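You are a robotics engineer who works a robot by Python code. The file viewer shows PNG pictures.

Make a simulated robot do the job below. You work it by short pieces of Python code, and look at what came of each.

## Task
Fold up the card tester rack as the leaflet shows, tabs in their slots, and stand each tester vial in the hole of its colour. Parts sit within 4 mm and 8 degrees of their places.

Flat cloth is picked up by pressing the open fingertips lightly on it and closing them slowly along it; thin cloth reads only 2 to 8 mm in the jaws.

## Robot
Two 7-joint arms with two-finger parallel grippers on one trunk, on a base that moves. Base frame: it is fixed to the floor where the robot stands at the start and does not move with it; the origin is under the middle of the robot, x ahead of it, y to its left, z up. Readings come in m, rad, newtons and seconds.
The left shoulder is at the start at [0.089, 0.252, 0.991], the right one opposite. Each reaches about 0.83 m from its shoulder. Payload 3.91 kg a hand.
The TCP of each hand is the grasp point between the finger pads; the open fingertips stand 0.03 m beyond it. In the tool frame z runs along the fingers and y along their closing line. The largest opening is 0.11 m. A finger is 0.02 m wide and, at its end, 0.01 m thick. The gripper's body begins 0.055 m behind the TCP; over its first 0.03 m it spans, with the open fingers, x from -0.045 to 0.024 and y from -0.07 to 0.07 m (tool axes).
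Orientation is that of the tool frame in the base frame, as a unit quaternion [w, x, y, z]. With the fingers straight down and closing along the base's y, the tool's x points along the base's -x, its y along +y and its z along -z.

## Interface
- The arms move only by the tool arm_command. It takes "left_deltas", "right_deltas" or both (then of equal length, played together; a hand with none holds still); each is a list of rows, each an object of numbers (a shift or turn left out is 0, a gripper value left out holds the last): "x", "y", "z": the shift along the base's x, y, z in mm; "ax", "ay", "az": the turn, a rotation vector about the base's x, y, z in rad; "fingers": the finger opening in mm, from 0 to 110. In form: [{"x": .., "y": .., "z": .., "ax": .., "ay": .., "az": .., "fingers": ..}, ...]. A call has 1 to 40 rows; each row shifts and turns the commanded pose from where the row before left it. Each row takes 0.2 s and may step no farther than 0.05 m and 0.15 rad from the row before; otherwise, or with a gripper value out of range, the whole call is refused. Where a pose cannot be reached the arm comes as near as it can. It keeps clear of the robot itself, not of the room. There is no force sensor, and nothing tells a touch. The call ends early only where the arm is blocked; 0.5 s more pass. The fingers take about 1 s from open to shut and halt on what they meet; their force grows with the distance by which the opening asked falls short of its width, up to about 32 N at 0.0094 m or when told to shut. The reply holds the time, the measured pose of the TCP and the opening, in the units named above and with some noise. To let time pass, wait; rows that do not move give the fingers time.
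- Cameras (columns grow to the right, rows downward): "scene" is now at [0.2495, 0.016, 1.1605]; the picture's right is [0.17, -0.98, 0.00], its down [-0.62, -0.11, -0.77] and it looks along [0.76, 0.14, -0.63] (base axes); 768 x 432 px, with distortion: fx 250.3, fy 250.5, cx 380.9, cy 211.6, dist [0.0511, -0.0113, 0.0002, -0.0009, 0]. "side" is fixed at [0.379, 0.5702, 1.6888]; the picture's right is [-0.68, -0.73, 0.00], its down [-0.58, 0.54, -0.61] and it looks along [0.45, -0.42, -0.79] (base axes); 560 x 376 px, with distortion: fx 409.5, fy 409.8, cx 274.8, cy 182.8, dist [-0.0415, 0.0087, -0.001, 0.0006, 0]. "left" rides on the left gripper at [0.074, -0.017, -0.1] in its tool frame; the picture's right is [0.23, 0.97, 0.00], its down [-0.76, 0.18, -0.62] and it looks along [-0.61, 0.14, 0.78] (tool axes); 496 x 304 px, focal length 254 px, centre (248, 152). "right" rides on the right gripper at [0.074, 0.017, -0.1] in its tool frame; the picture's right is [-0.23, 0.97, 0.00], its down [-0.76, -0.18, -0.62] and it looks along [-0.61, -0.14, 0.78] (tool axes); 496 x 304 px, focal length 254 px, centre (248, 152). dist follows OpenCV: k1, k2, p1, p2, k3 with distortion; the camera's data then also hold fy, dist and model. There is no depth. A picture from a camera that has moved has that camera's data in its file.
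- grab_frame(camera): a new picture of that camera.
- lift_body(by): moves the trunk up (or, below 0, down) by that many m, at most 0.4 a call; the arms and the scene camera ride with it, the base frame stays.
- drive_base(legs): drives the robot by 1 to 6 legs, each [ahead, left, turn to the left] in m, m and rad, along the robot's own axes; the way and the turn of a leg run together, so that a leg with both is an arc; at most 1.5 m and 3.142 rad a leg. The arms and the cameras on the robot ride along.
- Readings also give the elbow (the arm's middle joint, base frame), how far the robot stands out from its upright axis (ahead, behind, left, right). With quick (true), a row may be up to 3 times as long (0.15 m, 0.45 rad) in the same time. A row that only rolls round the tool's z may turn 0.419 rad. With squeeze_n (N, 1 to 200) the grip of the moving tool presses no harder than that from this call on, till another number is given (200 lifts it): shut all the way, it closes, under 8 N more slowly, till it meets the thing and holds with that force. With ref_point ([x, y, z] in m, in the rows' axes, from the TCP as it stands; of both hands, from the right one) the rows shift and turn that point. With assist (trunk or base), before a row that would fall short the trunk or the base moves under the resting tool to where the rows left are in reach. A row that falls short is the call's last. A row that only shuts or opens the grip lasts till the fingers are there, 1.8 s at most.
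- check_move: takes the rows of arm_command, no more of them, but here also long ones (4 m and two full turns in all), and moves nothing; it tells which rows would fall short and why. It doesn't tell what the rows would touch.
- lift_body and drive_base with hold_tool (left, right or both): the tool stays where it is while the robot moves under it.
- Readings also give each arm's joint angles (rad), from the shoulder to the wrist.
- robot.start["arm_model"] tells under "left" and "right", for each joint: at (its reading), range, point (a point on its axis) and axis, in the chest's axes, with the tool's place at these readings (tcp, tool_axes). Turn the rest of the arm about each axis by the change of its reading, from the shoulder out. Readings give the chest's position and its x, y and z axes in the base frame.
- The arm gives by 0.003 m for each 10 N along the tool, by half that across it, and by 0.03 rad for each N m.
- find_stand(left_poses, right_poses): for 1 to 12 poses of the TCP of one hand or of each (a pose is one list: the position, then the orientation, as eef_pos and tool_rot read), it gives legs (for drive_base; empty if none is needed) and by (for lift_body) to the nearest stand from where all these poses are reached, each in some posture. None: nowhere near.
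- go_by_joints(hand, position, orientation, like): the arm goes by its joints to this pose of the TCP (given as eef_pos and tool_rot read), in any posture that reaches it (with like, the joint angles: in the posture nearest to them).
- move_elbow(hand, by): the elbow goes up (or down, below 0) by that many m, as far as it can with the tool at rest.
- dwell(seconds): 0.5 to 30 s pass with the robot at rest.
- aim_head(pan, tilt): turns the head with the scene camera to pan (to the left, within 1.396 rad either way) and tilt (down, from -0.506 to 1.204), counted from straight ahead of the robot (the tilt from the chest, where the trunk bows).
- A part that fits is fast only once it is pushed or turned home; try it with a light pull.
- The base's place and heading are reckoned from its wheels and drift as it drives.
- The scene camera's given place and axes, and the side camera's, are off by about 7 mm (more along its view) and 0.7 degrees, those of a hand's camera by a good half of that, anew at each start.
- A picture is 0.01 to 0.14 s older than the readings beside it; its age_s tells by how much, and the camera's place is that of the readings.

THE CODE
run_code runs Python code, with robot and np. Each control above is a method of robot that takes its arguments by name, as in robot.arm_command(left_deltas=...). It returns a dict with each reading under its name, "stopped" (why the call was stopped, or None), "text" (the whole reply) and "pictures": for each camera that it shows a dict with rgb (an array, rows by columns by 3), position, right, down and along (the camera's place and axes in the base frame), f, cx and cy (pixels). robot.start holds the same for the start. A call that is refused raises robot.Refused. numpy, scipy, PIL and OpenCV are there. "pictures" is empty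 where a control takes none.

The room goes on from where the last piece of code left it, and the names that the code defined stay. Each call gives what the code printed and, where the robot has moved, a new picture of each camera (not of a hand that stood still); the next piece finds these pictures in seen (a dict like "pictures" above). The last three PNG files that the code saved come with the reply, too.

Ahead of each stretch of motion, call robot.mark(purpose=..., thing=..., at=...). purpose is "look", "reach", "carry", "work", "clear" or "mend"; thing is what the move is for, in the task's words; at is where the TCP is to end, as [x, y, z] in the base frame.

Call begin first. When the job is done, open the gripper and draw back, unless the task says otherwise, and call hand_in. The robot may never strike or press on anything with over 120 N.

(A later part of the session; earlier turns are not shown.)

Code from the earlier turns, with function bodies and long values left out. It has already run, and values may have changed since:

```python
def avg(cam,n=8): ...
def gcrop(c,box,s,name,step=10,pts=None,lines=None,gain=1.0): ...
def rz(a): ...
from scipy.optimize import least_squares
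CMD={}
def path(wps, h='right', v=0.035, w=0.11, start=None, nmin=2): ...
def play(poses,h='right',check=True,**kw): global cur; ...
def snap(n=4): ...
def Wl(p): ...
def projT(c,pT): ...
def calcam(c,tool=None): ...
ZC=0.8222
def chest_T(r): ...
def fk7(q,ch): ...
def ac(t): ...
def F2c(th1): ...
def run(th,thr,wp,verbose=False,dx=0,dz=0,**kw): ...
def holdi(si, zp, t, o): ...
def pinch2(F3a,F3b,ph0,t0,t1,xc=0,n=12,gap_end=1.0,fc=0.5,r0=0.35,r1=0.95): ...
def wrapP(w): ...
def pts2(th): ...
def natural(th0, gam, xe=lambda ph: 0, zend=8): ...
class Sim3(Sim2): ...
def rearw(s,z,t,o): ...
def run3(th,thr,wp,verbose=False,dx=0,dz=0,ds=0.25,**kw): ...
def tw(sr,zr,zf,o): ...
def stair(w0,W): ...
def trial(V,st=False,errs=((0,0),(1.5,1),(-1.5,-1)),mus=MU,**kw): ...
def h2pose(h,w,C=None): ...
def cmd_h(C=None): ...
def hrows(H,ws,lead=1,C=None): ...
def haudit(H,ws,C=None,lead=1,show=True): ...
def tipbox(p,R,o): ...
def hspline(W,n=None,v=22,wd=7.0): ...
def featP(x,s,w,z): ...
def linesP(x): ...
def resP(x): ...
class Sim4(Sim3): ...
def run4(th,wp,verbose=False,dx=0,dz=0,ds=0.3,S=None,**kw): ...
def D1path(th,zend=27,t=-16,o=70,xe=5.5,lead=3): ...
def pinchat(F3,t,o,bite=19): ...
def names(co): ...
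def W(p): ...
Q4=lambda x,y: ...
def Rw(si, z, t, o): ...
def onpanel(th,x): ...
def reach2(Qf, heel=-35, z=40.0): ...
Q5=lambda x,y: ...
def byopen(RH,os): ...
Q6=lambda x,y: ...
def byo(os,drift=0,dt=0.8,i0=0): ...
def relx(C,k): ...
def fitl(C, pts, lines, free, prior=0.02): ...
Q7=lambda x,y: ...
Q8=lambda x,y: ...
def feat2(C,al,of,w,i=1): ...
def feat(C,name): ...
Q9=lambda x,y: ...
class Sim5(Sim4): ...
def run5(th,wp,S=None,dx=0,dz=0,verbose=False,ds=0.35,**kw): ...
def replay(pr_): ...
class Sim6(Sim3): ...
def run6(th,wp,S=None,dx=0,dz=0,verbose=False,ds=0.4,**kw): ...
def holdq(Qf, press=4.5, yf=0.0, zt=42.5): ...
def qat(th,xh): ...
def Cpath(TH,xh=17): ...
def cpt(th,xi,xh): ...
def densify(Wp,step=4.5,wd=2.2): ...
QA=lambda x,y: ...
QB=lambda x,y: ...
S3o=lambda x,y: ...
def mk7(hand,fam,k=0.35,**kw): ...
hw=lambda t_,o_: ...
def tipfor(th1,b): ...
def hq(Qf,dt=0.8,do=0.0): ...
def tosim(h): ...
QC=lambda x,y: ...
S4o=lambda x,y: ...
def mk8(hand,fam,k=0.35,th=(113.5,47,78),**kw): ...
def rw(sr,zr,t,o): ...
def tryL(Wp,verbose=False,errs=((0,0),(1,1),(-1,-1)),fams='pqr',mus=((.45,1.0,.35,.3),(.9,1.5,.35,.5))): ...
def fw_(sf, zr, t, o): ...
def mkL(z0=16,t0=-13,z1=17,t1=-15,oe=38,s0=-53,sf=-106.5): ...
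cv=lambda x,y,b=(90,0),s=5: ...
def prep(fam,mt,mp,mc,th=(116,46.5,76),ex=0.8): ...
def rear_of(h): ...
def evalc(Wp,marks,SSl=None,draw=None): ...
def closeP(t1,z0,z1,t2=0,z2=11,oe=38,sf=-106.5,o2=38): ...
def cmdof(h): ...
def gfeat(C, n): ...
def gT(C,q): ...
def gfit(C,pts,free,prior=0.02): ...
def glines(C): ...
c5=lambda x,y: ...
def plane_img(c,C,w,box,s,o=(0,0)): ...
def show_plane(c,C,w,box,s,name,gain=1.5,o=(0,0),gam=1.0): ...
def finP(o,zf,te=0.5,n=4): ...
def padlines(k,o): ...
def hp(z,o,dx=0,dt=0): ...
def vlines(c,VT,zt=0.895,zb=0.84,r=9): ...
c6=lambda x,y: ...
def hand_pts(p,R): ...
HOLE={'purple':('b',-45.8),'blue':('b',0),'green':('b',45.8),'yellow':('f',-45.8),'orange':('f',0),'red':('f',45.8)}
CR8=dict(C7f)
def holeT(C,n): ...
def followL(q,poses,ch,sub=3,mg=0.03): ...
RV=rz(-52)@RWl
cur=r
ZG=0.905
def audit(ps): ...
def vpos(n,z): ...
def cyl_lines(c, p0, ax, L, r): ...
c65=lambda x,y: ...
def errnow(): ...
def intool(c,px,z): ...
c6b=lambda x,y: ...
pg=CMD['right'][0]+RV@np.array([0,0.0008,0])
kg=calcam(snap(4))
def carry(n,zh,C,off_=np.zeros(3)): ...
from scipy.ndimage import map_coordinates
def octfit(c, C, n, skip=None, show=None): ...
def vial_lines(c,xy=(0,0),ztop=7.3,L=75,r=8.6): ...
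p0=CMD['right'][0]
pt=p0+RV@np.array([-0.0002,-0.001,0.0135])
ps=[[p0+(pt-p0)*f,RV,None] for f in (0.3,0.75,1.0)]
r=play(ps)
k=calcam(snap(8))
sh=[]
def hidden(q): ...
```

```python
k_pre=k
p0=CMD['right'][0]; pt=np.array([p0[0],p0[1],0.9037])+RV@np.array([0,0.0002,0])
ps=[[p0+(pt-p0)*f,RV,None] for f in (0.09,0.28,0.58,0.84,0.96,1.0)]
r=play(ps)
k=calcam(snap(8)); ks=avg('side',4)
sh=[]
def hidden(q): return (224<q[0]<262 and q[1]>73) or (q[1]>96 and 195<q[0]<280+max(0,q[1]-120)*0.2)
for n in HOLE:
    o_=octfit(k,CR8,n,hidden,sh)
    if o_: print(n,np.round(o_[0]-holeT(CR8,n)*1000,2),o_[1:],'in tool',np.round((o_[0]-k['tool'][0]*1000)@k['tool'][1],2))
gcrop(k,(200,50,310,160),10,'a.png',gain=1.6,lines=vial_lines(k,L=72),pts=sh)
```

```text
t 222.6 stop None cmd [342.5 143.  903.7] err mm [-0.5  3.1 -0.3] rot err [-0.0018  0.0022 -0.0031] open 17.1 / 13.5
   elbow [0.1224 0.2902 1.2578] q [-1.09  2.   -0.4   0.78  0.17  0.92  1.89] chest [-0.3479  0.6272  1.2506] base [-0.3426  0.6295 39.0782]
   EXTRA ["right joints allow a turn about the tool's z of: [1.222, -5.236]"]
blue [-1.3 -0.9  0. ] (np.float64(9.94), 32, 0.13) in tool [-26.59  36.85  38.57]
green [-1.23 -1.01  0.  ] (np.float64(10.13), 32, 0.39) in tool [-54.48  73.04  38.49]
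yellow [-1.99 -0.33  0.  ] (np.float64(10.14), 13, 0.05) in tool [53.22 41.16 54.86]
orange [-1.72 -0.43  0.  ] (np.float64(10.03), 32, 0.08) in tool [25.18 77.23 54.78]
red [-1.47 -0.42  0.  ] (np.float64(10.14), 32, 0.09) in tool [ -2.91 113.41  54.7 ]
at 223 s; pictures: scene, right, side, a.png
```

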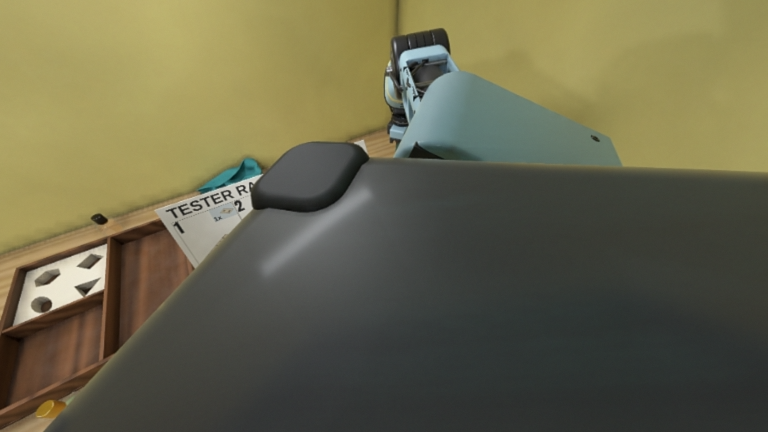

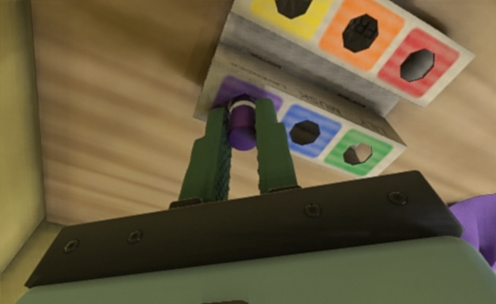

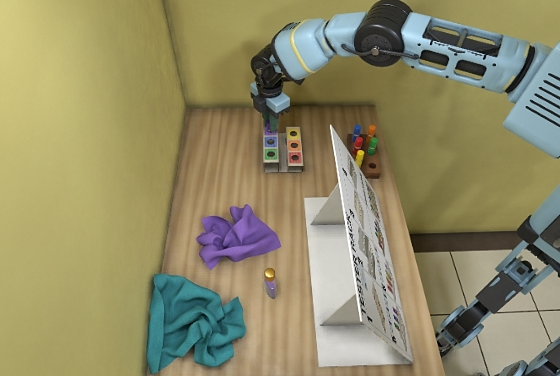

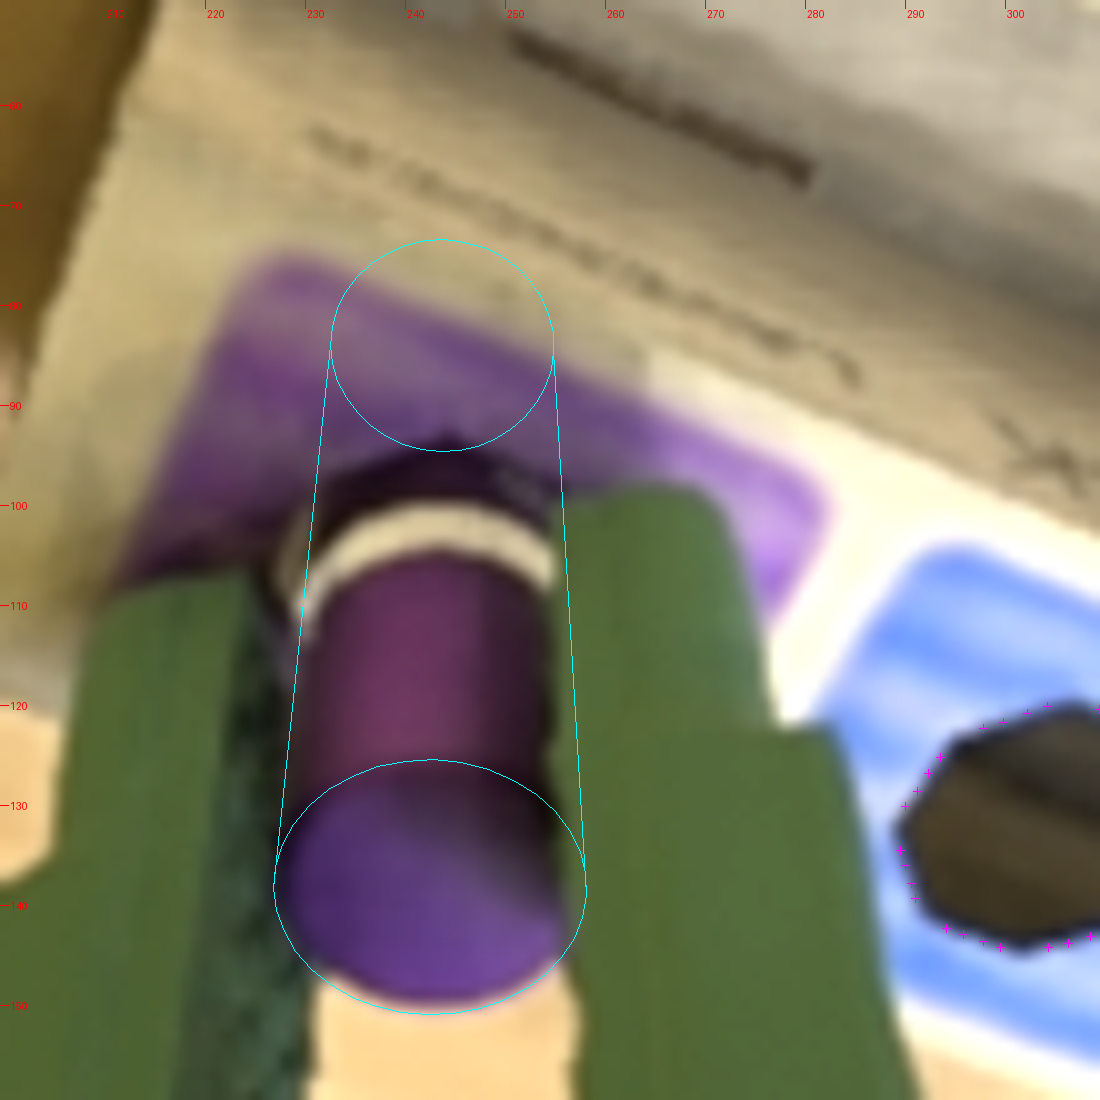

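```python
def fkerr(r=None):
    r=cur if r is None else r; return np.round((fk7(np.array(r['right_joint angles']),chest_T(r))[0]-CMD['right'][0])*1000,1)
print(fkerr()); k_pre=k
p0=CMD['right'][0]
r=play([[p0-[0,0,0.002],RV,None],[p0-[0,0,0.0038],RV,None]]); print(fkerr())
k=calcam(snap(8))
def zfit(c,C,skip):
    # height of the TCP from the spacing of the visible holes
    best=[]
    for dz in (-3,0,3):
        c2=calcam(c,(c['tool'][0]+[0,0,dz/1000],c['tool'][1])); d=[]
        for n in HOLE:
            o_=octfit(c2,C,n,skip)
            if o_ and o_[2]>=20: d.append((o_[0]-holeT(C,n)*1000)[:2])
        best.append(np.array(d))
    m=min(len(b) for b in best); A_=(best[2][:m]-best[0][:m])/6; A_-=A_.mean(0); b_=best[1][:m]-best[1][:m].mean(0); dz=-(A_*b_).sum()/(A_*A_).sum()
    return round(c['tool'][0][2]*1000+dz,2)
print(zfit(k_pre,CR8,hidden),zfit(k,CR8,hidden))
gcrop(k,(200,50,310,160),10,'a.png',gain=1.6,lines=vial_lines(k,L=72))
```

```text
[-0.2  3.7  0.2]
t 223.2 stop None cmd [342.5 143.  899.9] err mm [0.1 3.2 2.2] rot err [-0.0018  0.0022 -0.0031] open 17.1 / 13.5
   elbow [0.125  0.291  1.2548] q [-1.11  2.   -0.39  0.78  0.17  0.91  1.89] chest [-0.3483  0.6273  1.2506] base [-0.3427  0.6296 39.0782]
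   EXTRA ["right joints allow a turn about the tool's z of: [1.047, -5.236]"]
[-1.   3.2  1. ]
903.07 900.38
at 223 s; pictures: scene, side, a.png
```

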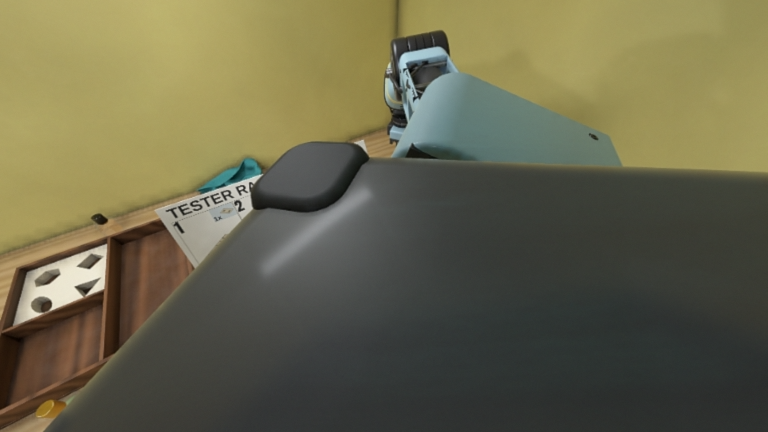

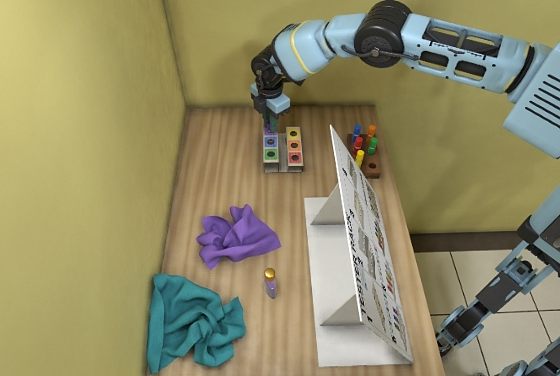

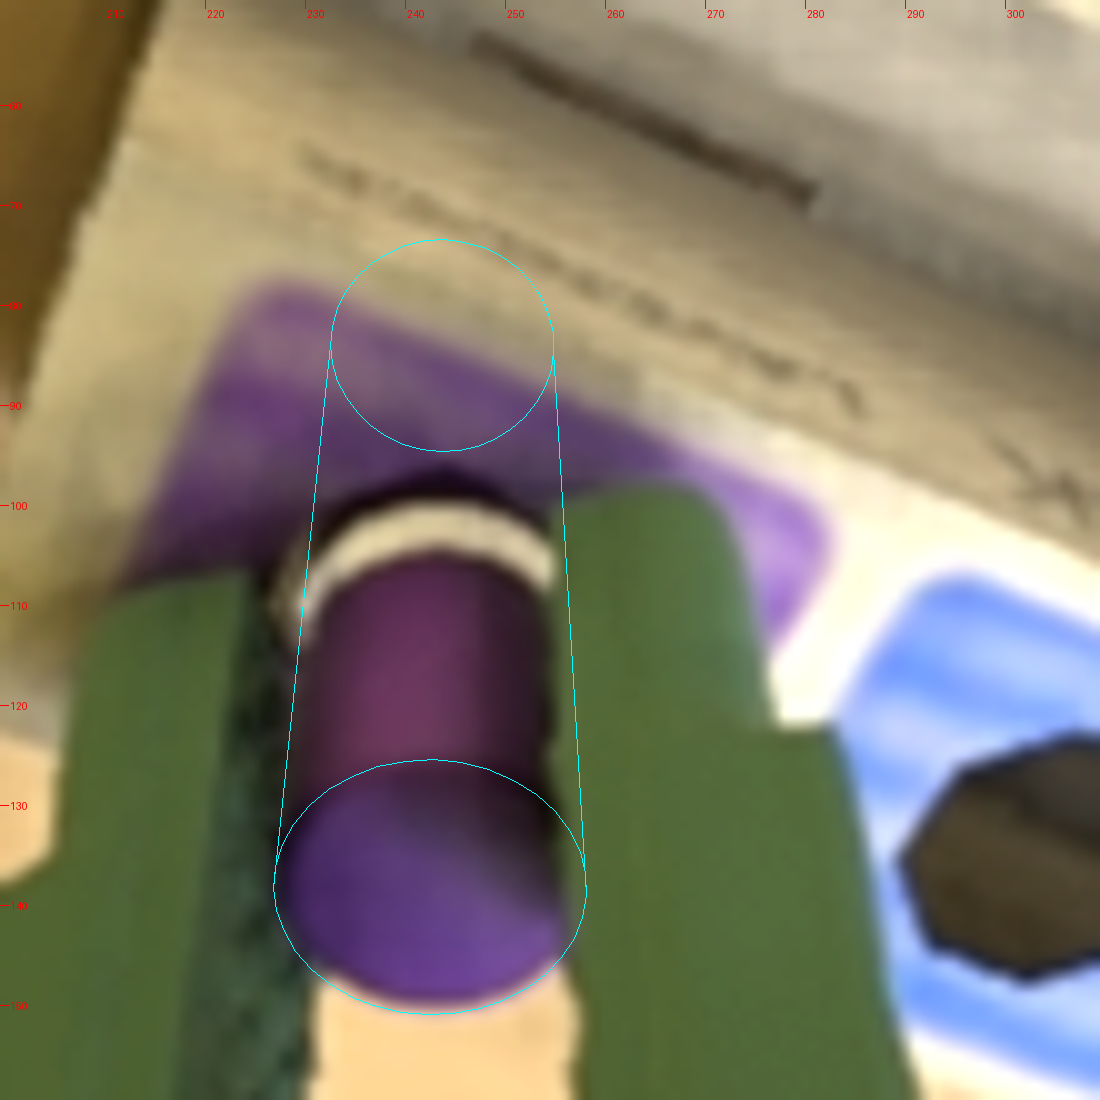

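```python
OG=np.array([0.0003,0.0045,0]); OP=np.array([-0.0004,0.0036,0]); ZGc=0.9058; ZPc=0.9000
def reach(n):
    p0=CMD['right'][0]; pe=vpos(n,ZGc)-OG; d=pe-p0; d[2]=0; d/=np.linalg.norm(d); z0=np.array([p0[0],p0[1],0]); z1=np.array([pe[0],pe[1],0])
    return path([(z0+[0,0,0.925],RV),(z0+[0,0,0.947]+d*0.018,RV),(z0+[0,0,0.955]+d*0.06,RV),(z1+[0,0,0.955]-d*0.05,RV),(z1+[0,0,0.948]-d*0.014,RV),(z1+[0,0,0.930],RV),(pe,RV)],v=0.038)
def letgo_and_reach(prev,n):
    global r
    ps=reach(n); audit(ps); print(np.round([x[0]*1000 for x in ps],0).astype(int).tolist())
    robot.mark(purpose='clear',thing=prev+' tester vial',at=Wl(CMD['right'][0]))
    r=play([[CMD['right'][0],RV,36.0]])
    robot.mark(purpose='reach',thing=n+' tester vial',at=Wl(vpos(n,ZG)))
    r=play(ps)
letgo_and_reach('purple','blue')
k=calcam(snap(6)); ks=avg('side',4)
gcrop(k,(200,70,300,170),10,'a.png',gain=1.5,lines=vial_lines(k,L=50))
gcrop(ks,(250,105,395,185),9,'b.png',gain=1.1)
```

```text
rows 11 arm 93 hand-leaf 108 qmin [-1.06  2.   -1.37  0.78  0.15  0.2   1.47] qmax [-0.03  2.24 -0.43  1.95  0.24  0.93  1.88] step [0.26 0.06 0.23 0.24 0.02 0.11 0.06]
[[342, 143, 912], [339, 143, 934], [310, 146, 952], [275, 150, 955], [240, 153, 955], [205, 156, 955], [170, 160, 955], [135, 163, 954], [104, 166, 940], [100, 167, 918], [100, 167, 906]]
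t 223.8 stop None cmd [342.5 143.  899.9] err mm [-0.7  3.1 -1. ] rot err [-0.0018  0.0022 -0.0031] open 35.9 / 36.0
   elbow [0.125  0.291  1.2548] q [-1.11  2.   -0.39  0.78  0.17  0.91  1.89] chest [-0.348   0.6272  1.2505] base [-0.3426  0.6295 39.0782]
   EXTRA ["right joints allow a turn about the tool's z of: [1.047, -5.236]"]
t 226.5 stop None cmd [ 99.7 166.8 905.8] err mm [-1.6  4.9  0.9] rot err [-0.0018  0.0022 -0.0031] open 35.9 / 36.0
   elbow [0.0473 0.2408 1.3956] q [-0.04  2.13 -1.35  1.93  0.23  0.18  1.48] chest [-0.3481  0.6272  1.2506] base [-0.3426  0.6295 39.0782]
   EXTRA ["right joints allow a turn about the tool's z of: [2.443, -5.76]"]
at 226 s; pictures: scene, right, side, a.png, b.png
```

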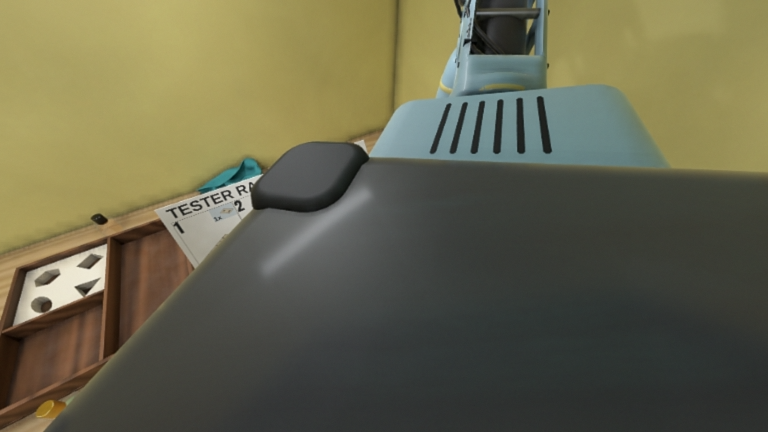

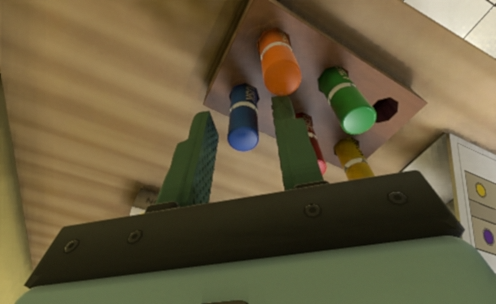

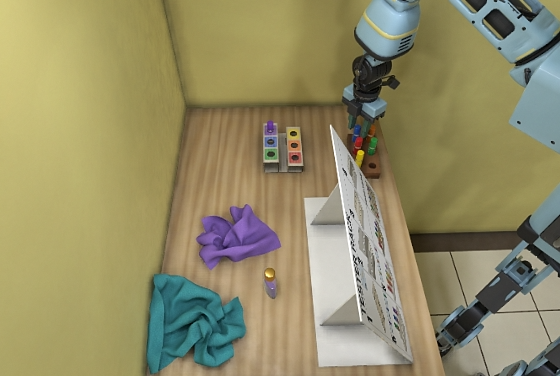

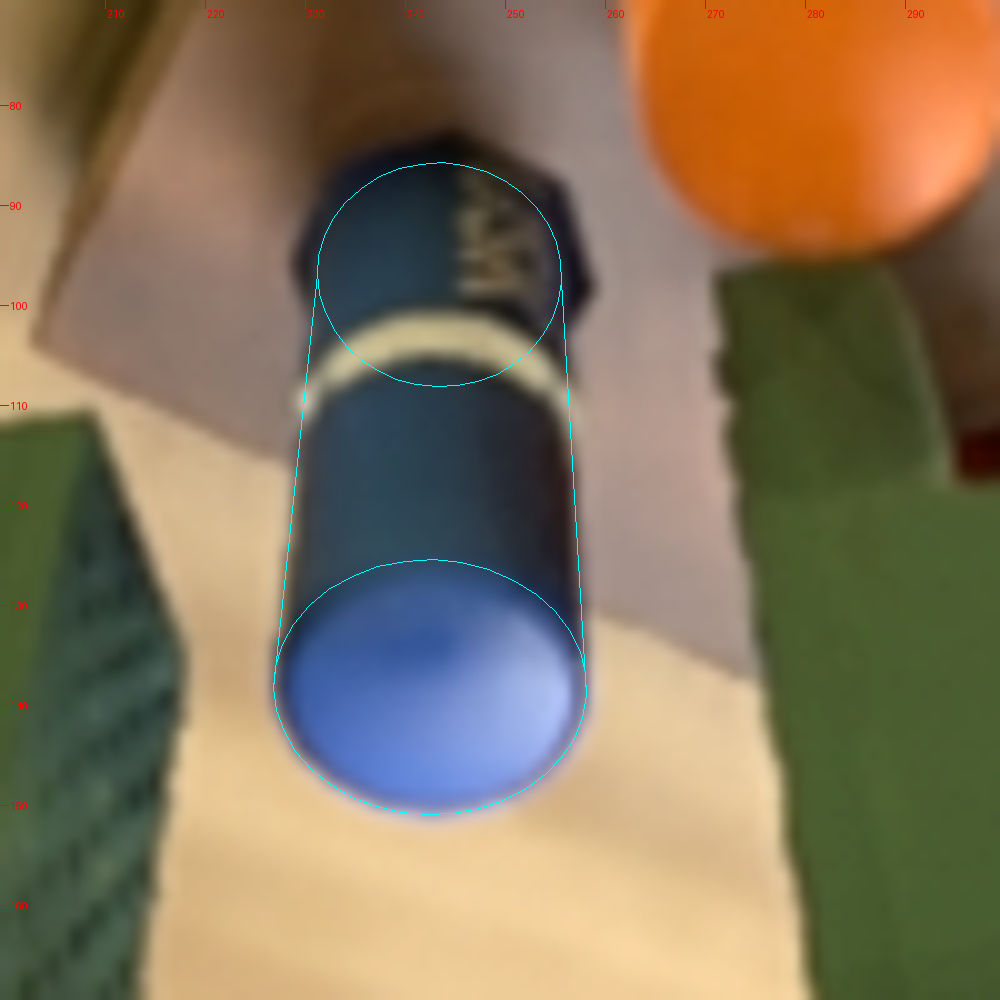

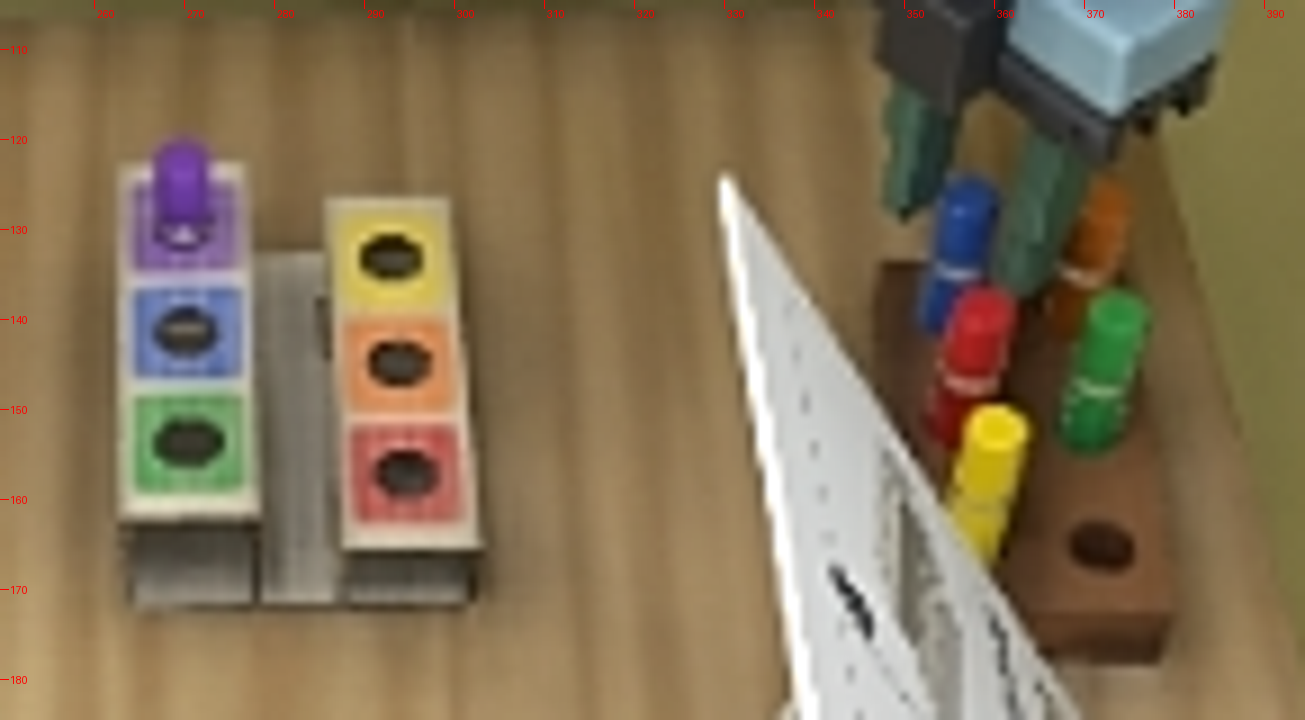

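```python
def carry(n,zc,C,high=False):
    p0=CMD['right'][0]; hT=holeT(C,n); zh=ZPc+0.0008+(hT[2]-ZC)+0.006; pe=np.array([hT[0],hT[1],zh])-OP; d=pe-p0; d[2]=0; d/=np.linalg.norm(d); z0=np.array([p0[0],p0[1],0]); z1=np.array([pe[0],pe[1],0])
    up=[(z0+[0,0,0.936],RV),(z0+[0,0,zc-0.020]+d*0.002,RV),(z0+[0,0,zc-0.003]+d*0.022,RV)] if high else [(z0+[0,0,0.933],RV),(z0+[0,0,zc-0.008]+d*0.02,RV)]
    ze=min(zc,zh+0.022)
    return path(up+[(z0+[0,0,zc]+d*0.06,RV),(z1+[0,0,ze]-d*0.03,RV),(pe,RV)],v=0.038)
def hidden(q): return (229<q[0]<259 and q[1]>72.5) or (q[1]>96 and 195<q[0]<280+max(0,q[1]-120)*0.2)
def seehole(n,occupied=()):
    global k
    k=calcam(snap(8)); sh=[]; p,R=k['tool']; 
    k=calcam(k,(np.array([p[0],p[1],CMD['right'][0][2]+0.0002]),R)); k['tool']=(np.array([p[0],p[1],CMD['right'][0][2]+0.0002]),R); est=[]
    for m in HOLE:
        if m in occupied: continue
        o_=octfit(k,CR8,m,hidden,sh)
        if o_:
            dd=o_[0]-holeT(CR8,m)*1000; t_=(holeT(CR8,n)*1000+dd-k['tool'][0]*1000)@R; print(m,np.round(dd[:2],2),o_[1:],'-> target in tool',np.round(t_,2))
    p,R=k['tool']; th=np.radians(np.arange(0,361,10)); dep=(p[2]-holeT(CR8,n)[2])
    ring=projT(k,p+np.stack([0.0086*np.cos(th),0.0086*np.sin(th),0*th+dep],1)@R.T)
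    gcrop(k,(200,50,310,160),10,'a.png',gain=1.5,lines=vial_lines(k,L=70.3)+[ring],pts=sh)
def grip_and_carry(n,zc,high=False,corr=(0,0)):
    global r
    pg=CMD['right'][0]+RV@np.array([corr[0],corr[1],0])/1000
    r=play([[pg,RV,13.5]])
    assert 0.015<r['right_opening']<0.020, 'no vial in the jaws'
    ps=carry(n,zc,CR8,high); audit(ps); print(np.round([x[0]*1000 for x in ps],0).astype(int).tolist())
    robot.mark(purpose='carry',thing=n+' tester vial',at=Wl(np.r_[holeT(CR8,n)[:2],ZPc]))
    r=play(ps)
grip_and_carry('blue',0.968)
seehole('blue',('purple',))
```

```text
t 227.5 stop None cmd [ 99.7 166.8 905.8] err mm [-1.6  5.   0.8] rot err [-0.0018  0.0022 -0.0031] open 17.0 / 13.5
   elbow [0.0473 0.2408 1.3956] q [-0.04  2.13 -1.36  1.94  0.23  0.18  1.48] chest [-0.348   0.6272  1.2506] base [-0.3426  0.6295 39.0782]
   EXTRA ["right joints allow a turn about the tool's z of: [2.443, -5.76]"]
rows 11 arm 112 hand-leaf 86 qmin [-0.8   2.15 -1.38  1.04  0.2   0.21  1.48] qmax [-0.02  2.29 -0.66  1.96  0.24  0.85  1.92] step [0.11 0.06 0.09 0.15 0.01 0.08 0.06]
[[100, 167, 917], [100, 167, 938], [122, 169, 961], [155, 172, 968], [187, 175, 968], [220, 178, 968], [253, 181, 968], [285, 184, 968], [315, 186, 968], [333, 188, 957], [342, 189, 949]]
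t 230.2 stop None cmd [342.  188.7 949.4] err mm [-0.2  4.   0. ] rot err [-0.0016  0.0042  0.0025] open 17.0 / 13.5
   elbow [0.13   0.3198 1.3201] q [-0.8   2.17 -0.67  1.06  0.22  0.85  1.91] chest [-0.348   0.627   1.2506] base [-0.3426  0.6295 39.0782]
   EXTRA ["right joints allow a turn about the tool's z of: [1.396, -5.411]"]
green [-0.8   0.99] (np.float64(10.12), 28, 0.14) -> target in tool [ 0.06  0.94 84.8 ]
red [-1.54  0.87] (np.float64(10.07), 25, 0.07) -> target in tool [ 0.71  1.3  84.81]
at 230 s; pictures: scene, right, side, a.png
```

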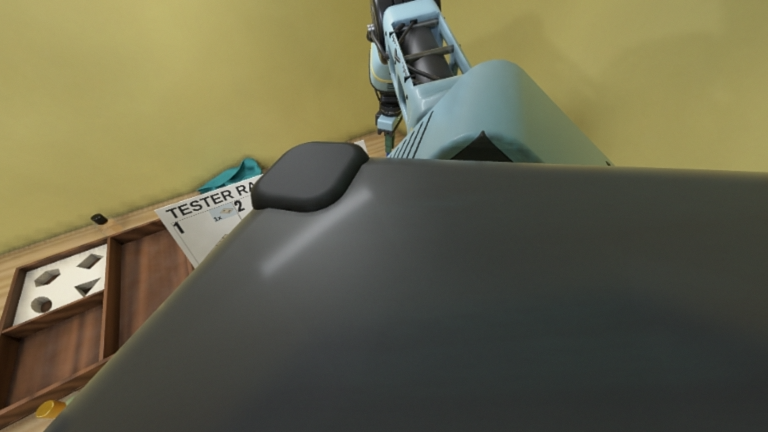

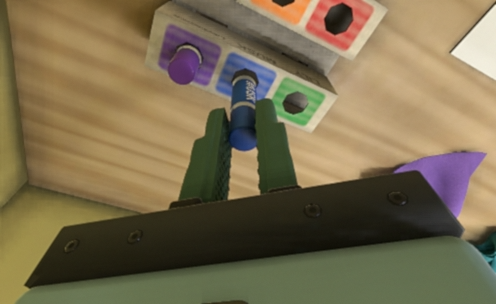

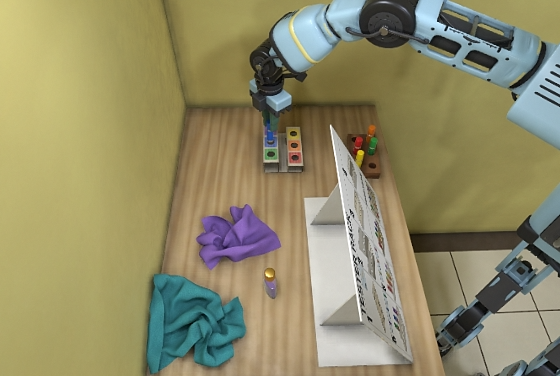

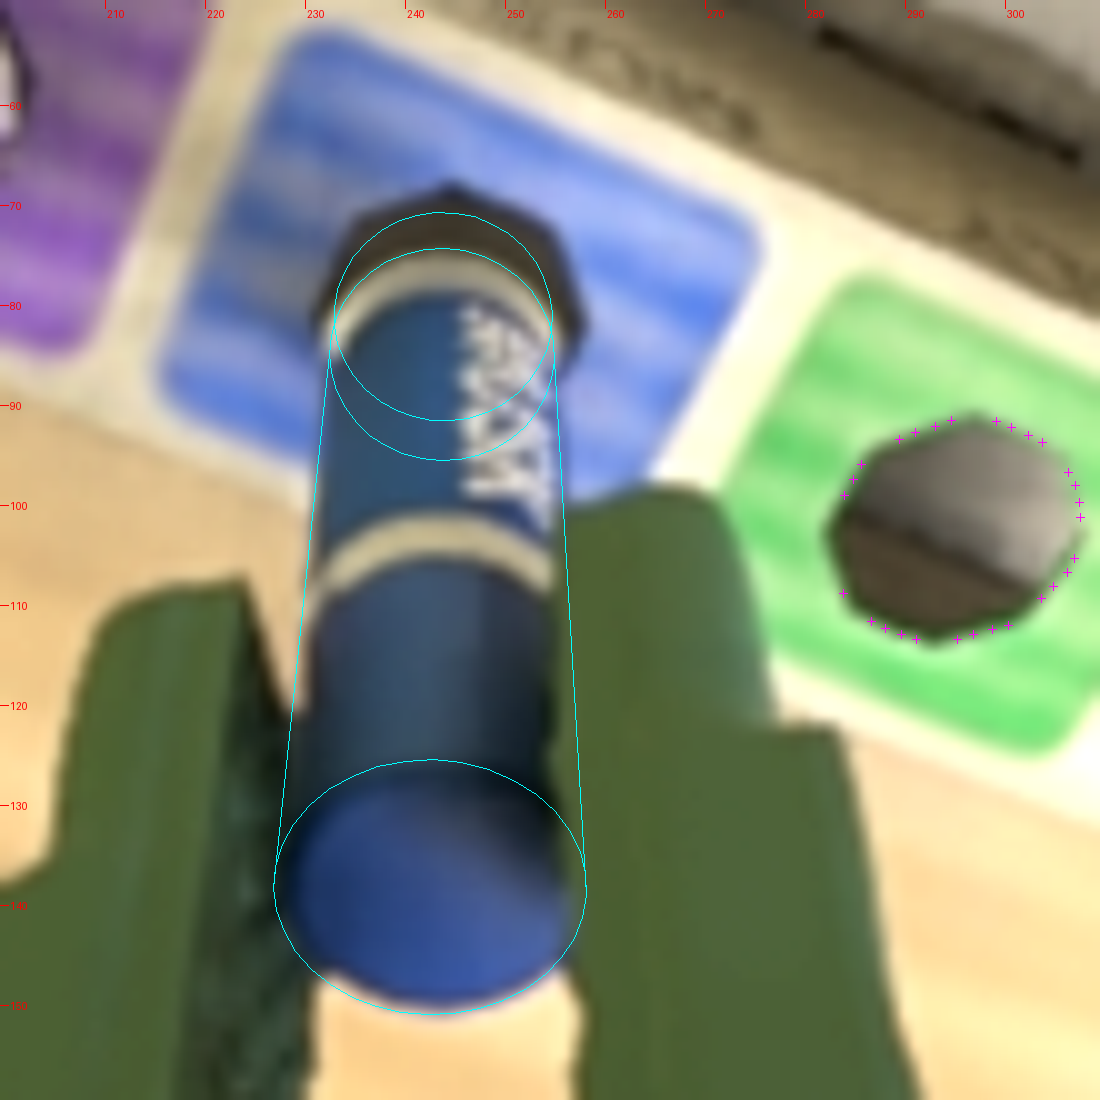

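```python
def insert(n,corr):
    global r,k
    p0=CMD['right'][0]; dxy=RV@np.array([corr[0],corr[1],0])/1000; dz=ZPc-p0[2]
    fs=(0.07,0.22,0.52,0.80,0.94,1.0) if dz<-0.04 else (0.10,0.36,0.70,0.92,1.0)
    ps=[[p0+dxy*min(1,(i+1)/1.3)+[0,0,dz*f],RV,None] for i,f in enumerate(fs)]
    r=play(ps); print('fk',fkerr())
    k=calcam(snap(6)); gcrop(k,(200,50,310,160),10,'a.png',gain=1.5,lines=vial_lines(k,L=70.3))
insert('blue',(0.5,0.5))
```

```text
t 231.9 stop None cmd [341.3 188.8 900. ] err mm [-0.5  2.5  2.2] rot err [-0.0018  0.0022  0.0025] open 17.2 / 13.5
   elbow [0.1337 0.3172 1.2825] q [-1.    2.11 -0.5   0.98  0.22  0.81  1.92] chest [-0.3485  0.6273  1.2506] base [-0.3427  0.6296 39.0782]
   EXTRA ["right joints allow a turn about the tool's z of: [1.222, -5.411]"]
fk [-1.1  3.2  1.7]
at 232 s; pictures: scene, right, side, a.png
```

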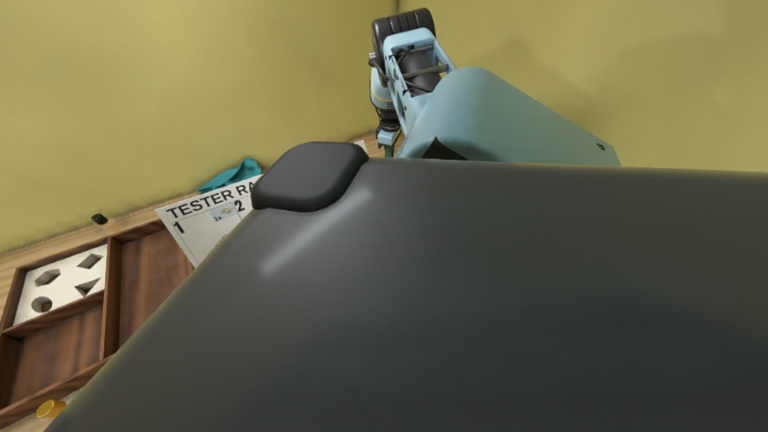

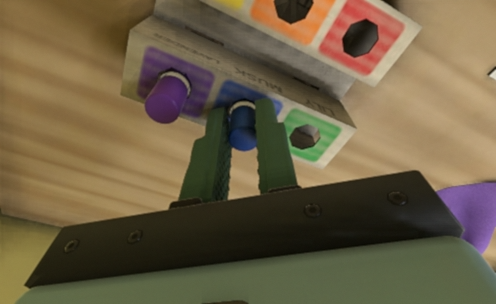

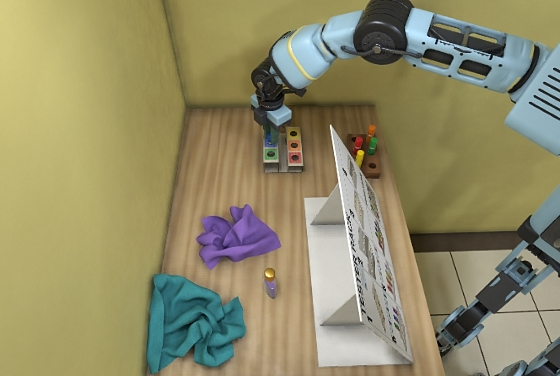

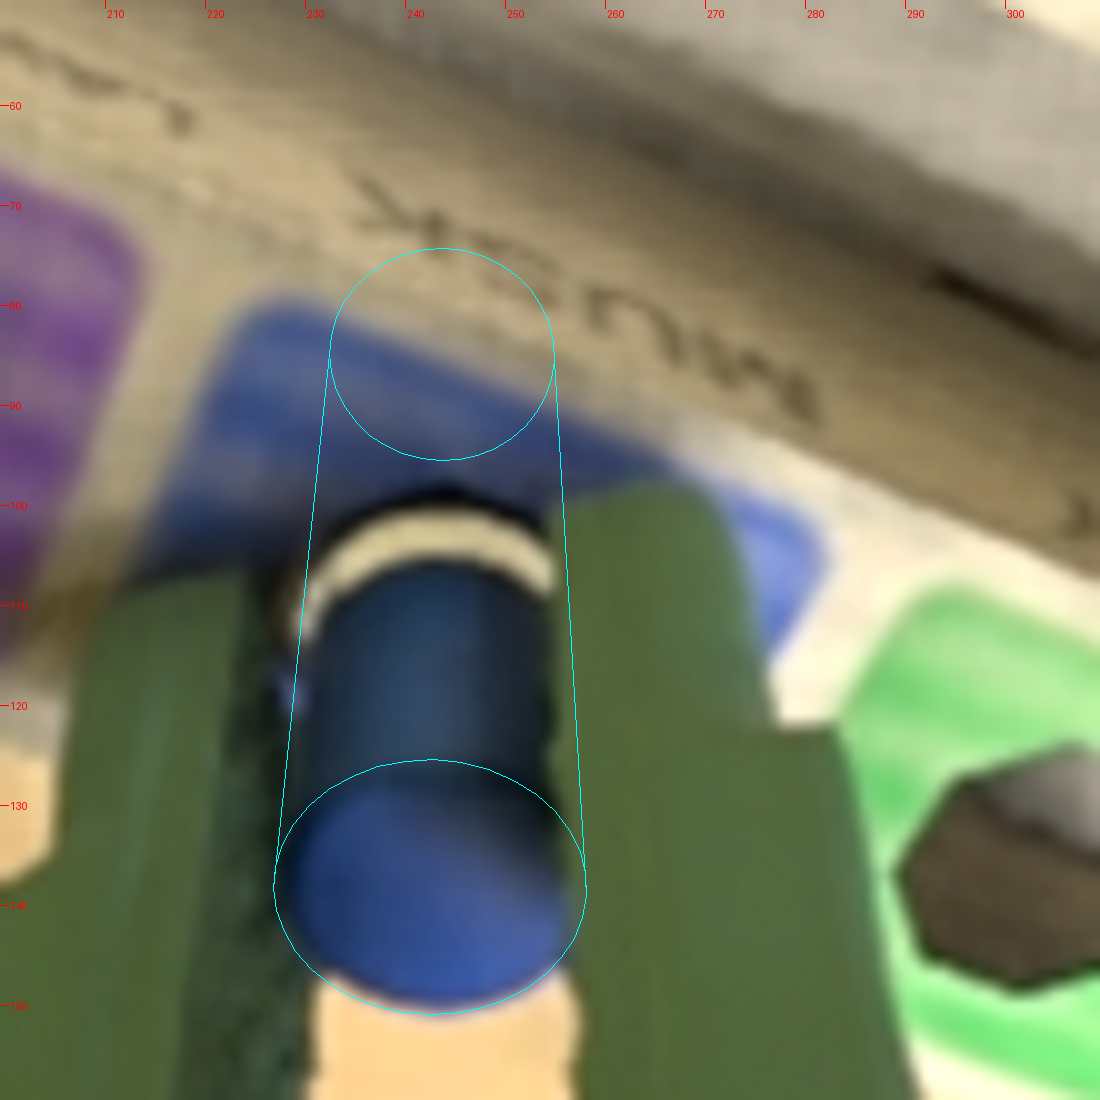

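```python
letgo_and_reach('blue','green')
k=calcam(snap(6)); ks=avg('side',4)
gcrop(k,(200,70,300,170),10,'a.png',gain=1.5,lines=vial_lines(k,L=50))
gcrop(ks,(250,105,395,185),9,'b.png',gain=1.1)
```

```text
rows 13 arm 89 hand-leaf 63 qmin [-0.96  2.11 -1.36  0.98  0.21  0.01  1.51] qmax [ 0.01  2.31 -0.53  2.17  0.24  0.83  1.91] step [0.18 0.06 0.15 0.18 0.02 0.1  0.05]
[[341, 189, 911], [340, 189, 931], [315, 191, 950], [283, 195, 955], [251, 198, 955], [220, 201, 955], [188, 204, 955], [156, 208, 955], [125, 211, 955], [92, 214, 953], [66, 217, 937], [63, 217, 917], [63, 217, 906]]
t 232.4 stop None cmd [341.3 188.8 900. ] err mm [1.2 2.3 0.4] rot err [-0.0018  0.0022  0.0025] open 36.3 / 36.0
   elbow [0.1337 0.3172 1.2825] q [-1.    2.11 -0.5   0.98  0.22  0.81  1.92] chest [-0.3478  0.6271  1.2505] base [-0.3426  0.6295 39.0782]
   EXTRA ["right joints allow a turn about the tool's z of: [1.222, -5.411]"]
t 235.5 stop None cmd [ 63.5 217.  905.8] err mm [0.1 3.6 1. ] rot err [-0.0018  0.0022  0.0025] open 36.3 / 36.0
   elbow [0.0429 0.2451 1.4011] q [-0.02  2.16 -1.33  2.15  0.21  0.    1.51] chest [-0.3481  0.627   1.2506] base [-0.3427  0.6296 39.0782]
   EXTRA ["right joints allow a turn about the tool's z of: [4.014, -6.283]"]
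at 235 s; pictures: scene, right, side, a.png, b.png
```

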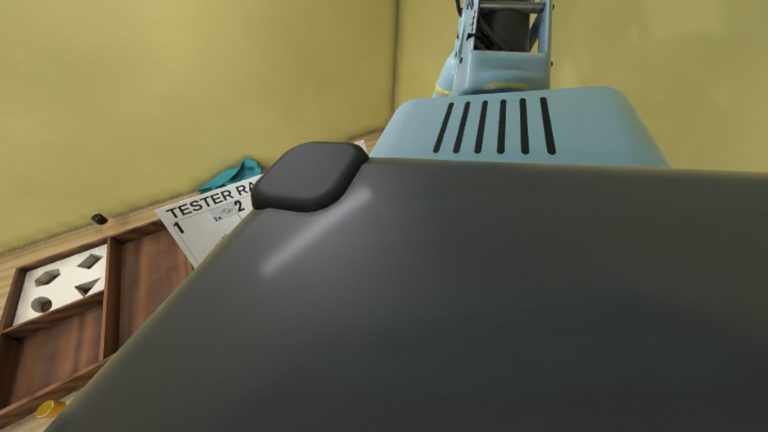

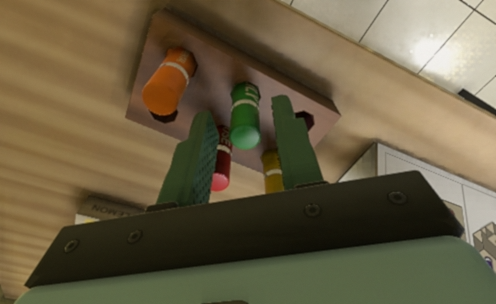

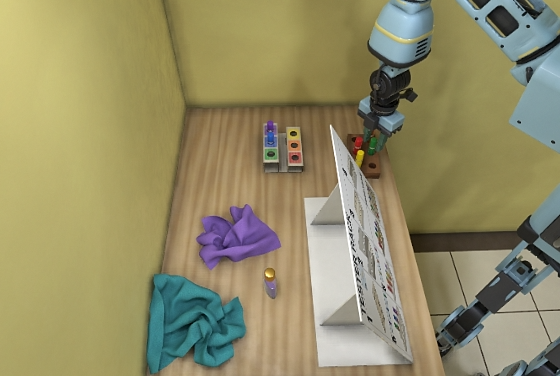

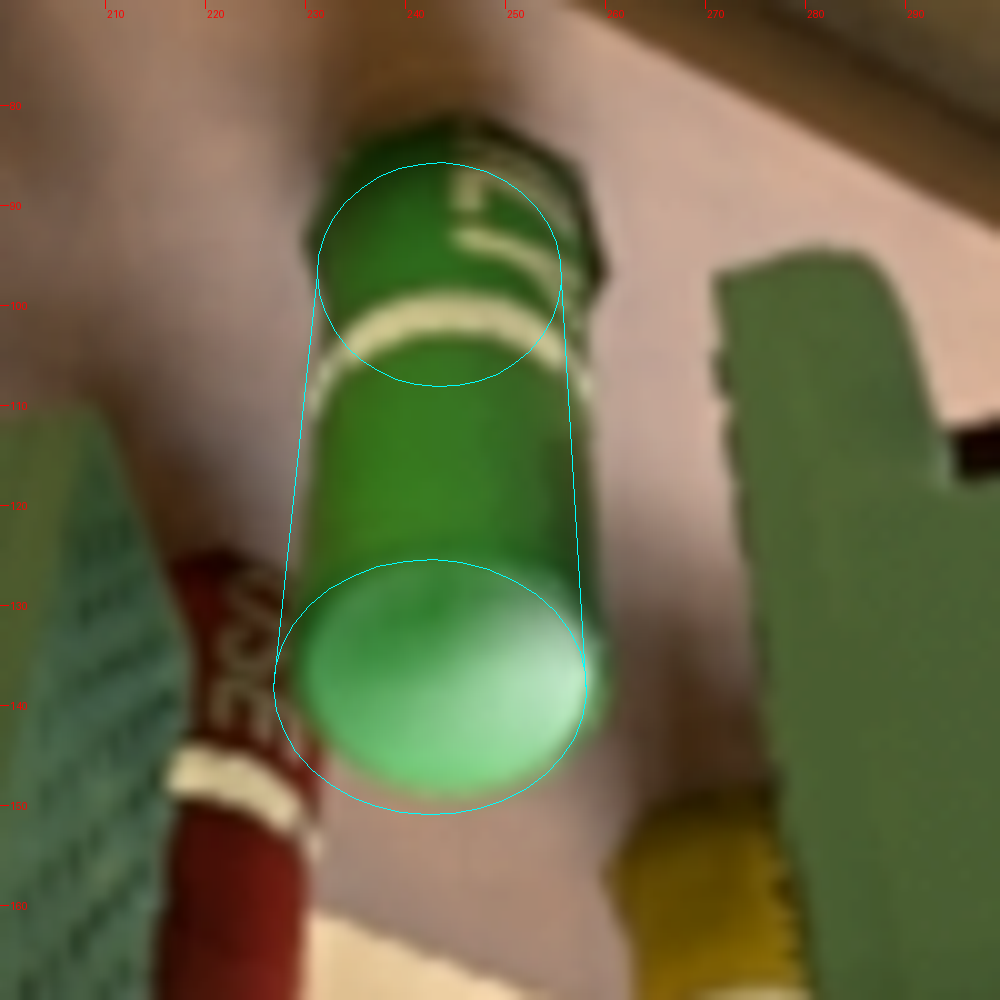

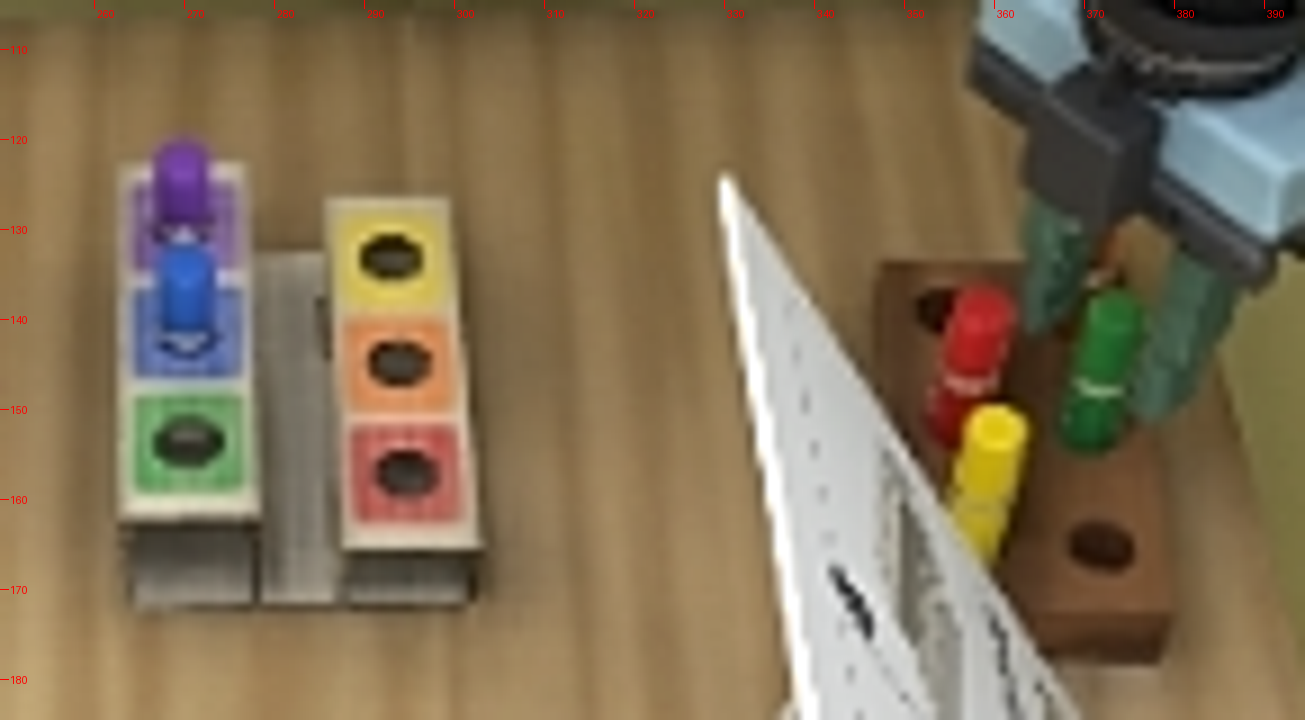

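```python
grip_and_carry('green',0.992,high=True,corr=(1.1,0.8))
seehole('green',('purple','blue'))
```

```text
t 236.1 stop None cmd [ 62.1 216.9 905.8] err mm [1.6 4.  0.5] rot err [-0.0018  0.0022  0.0025] open 17.3 / 13.5
   elbow [0.0435 0.2403 1.4007] q [-0.01  2.16 -1.34  2.15  0.21 -0.    1.51] chest [-0.348   0.6272  1.2506] base [-0.3426  0.6295 39.0782]
   EXTRA ["right joints allow a turn about the tool's z of: [4.014, -6.283]"]
rows 13 arm 93 hand-leaf 40 qmin [-0.8   2.19 -1.39  1.17  0.21  0.03  1.51] qmax [ 0.03  2.43 -0.67  2.22  0.27  0.78  1.94] step [0.1  0.11 0.09 0.15 0.02 0.09 0.05]
[[62, 217, 917], [62, 217, 938], [64, 217, 971], [89, 219, 990], [122, 221, 992], [155, 223, 991], [189, 225, 990], [222, 227, 987], [255, 229, 982], [286, 231, 977], [316, 233, 970], [333, 234, 957], [342, 234, 949]]
t 239.2 stop None cmd [341.7 234.5 949.4] err mm [-0.4  3.8  1.4] rot err [-0.0018  0.0022  0.0025] open 16.9 / 13.5
   elbow [0.1367 0.3488 1.3383] q [-0.8   2.27 -0.66  1.18  0.26  0.78  1.95] chest [-0.3472  0.626   1.2511] base [-0.3426  0.6295 39.0782]
   EXTRA ["right joints allow a turn about the tool's z of: [1.396, -5.585]"]
at 239 s; pictures: scene, right, side, a.png
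```

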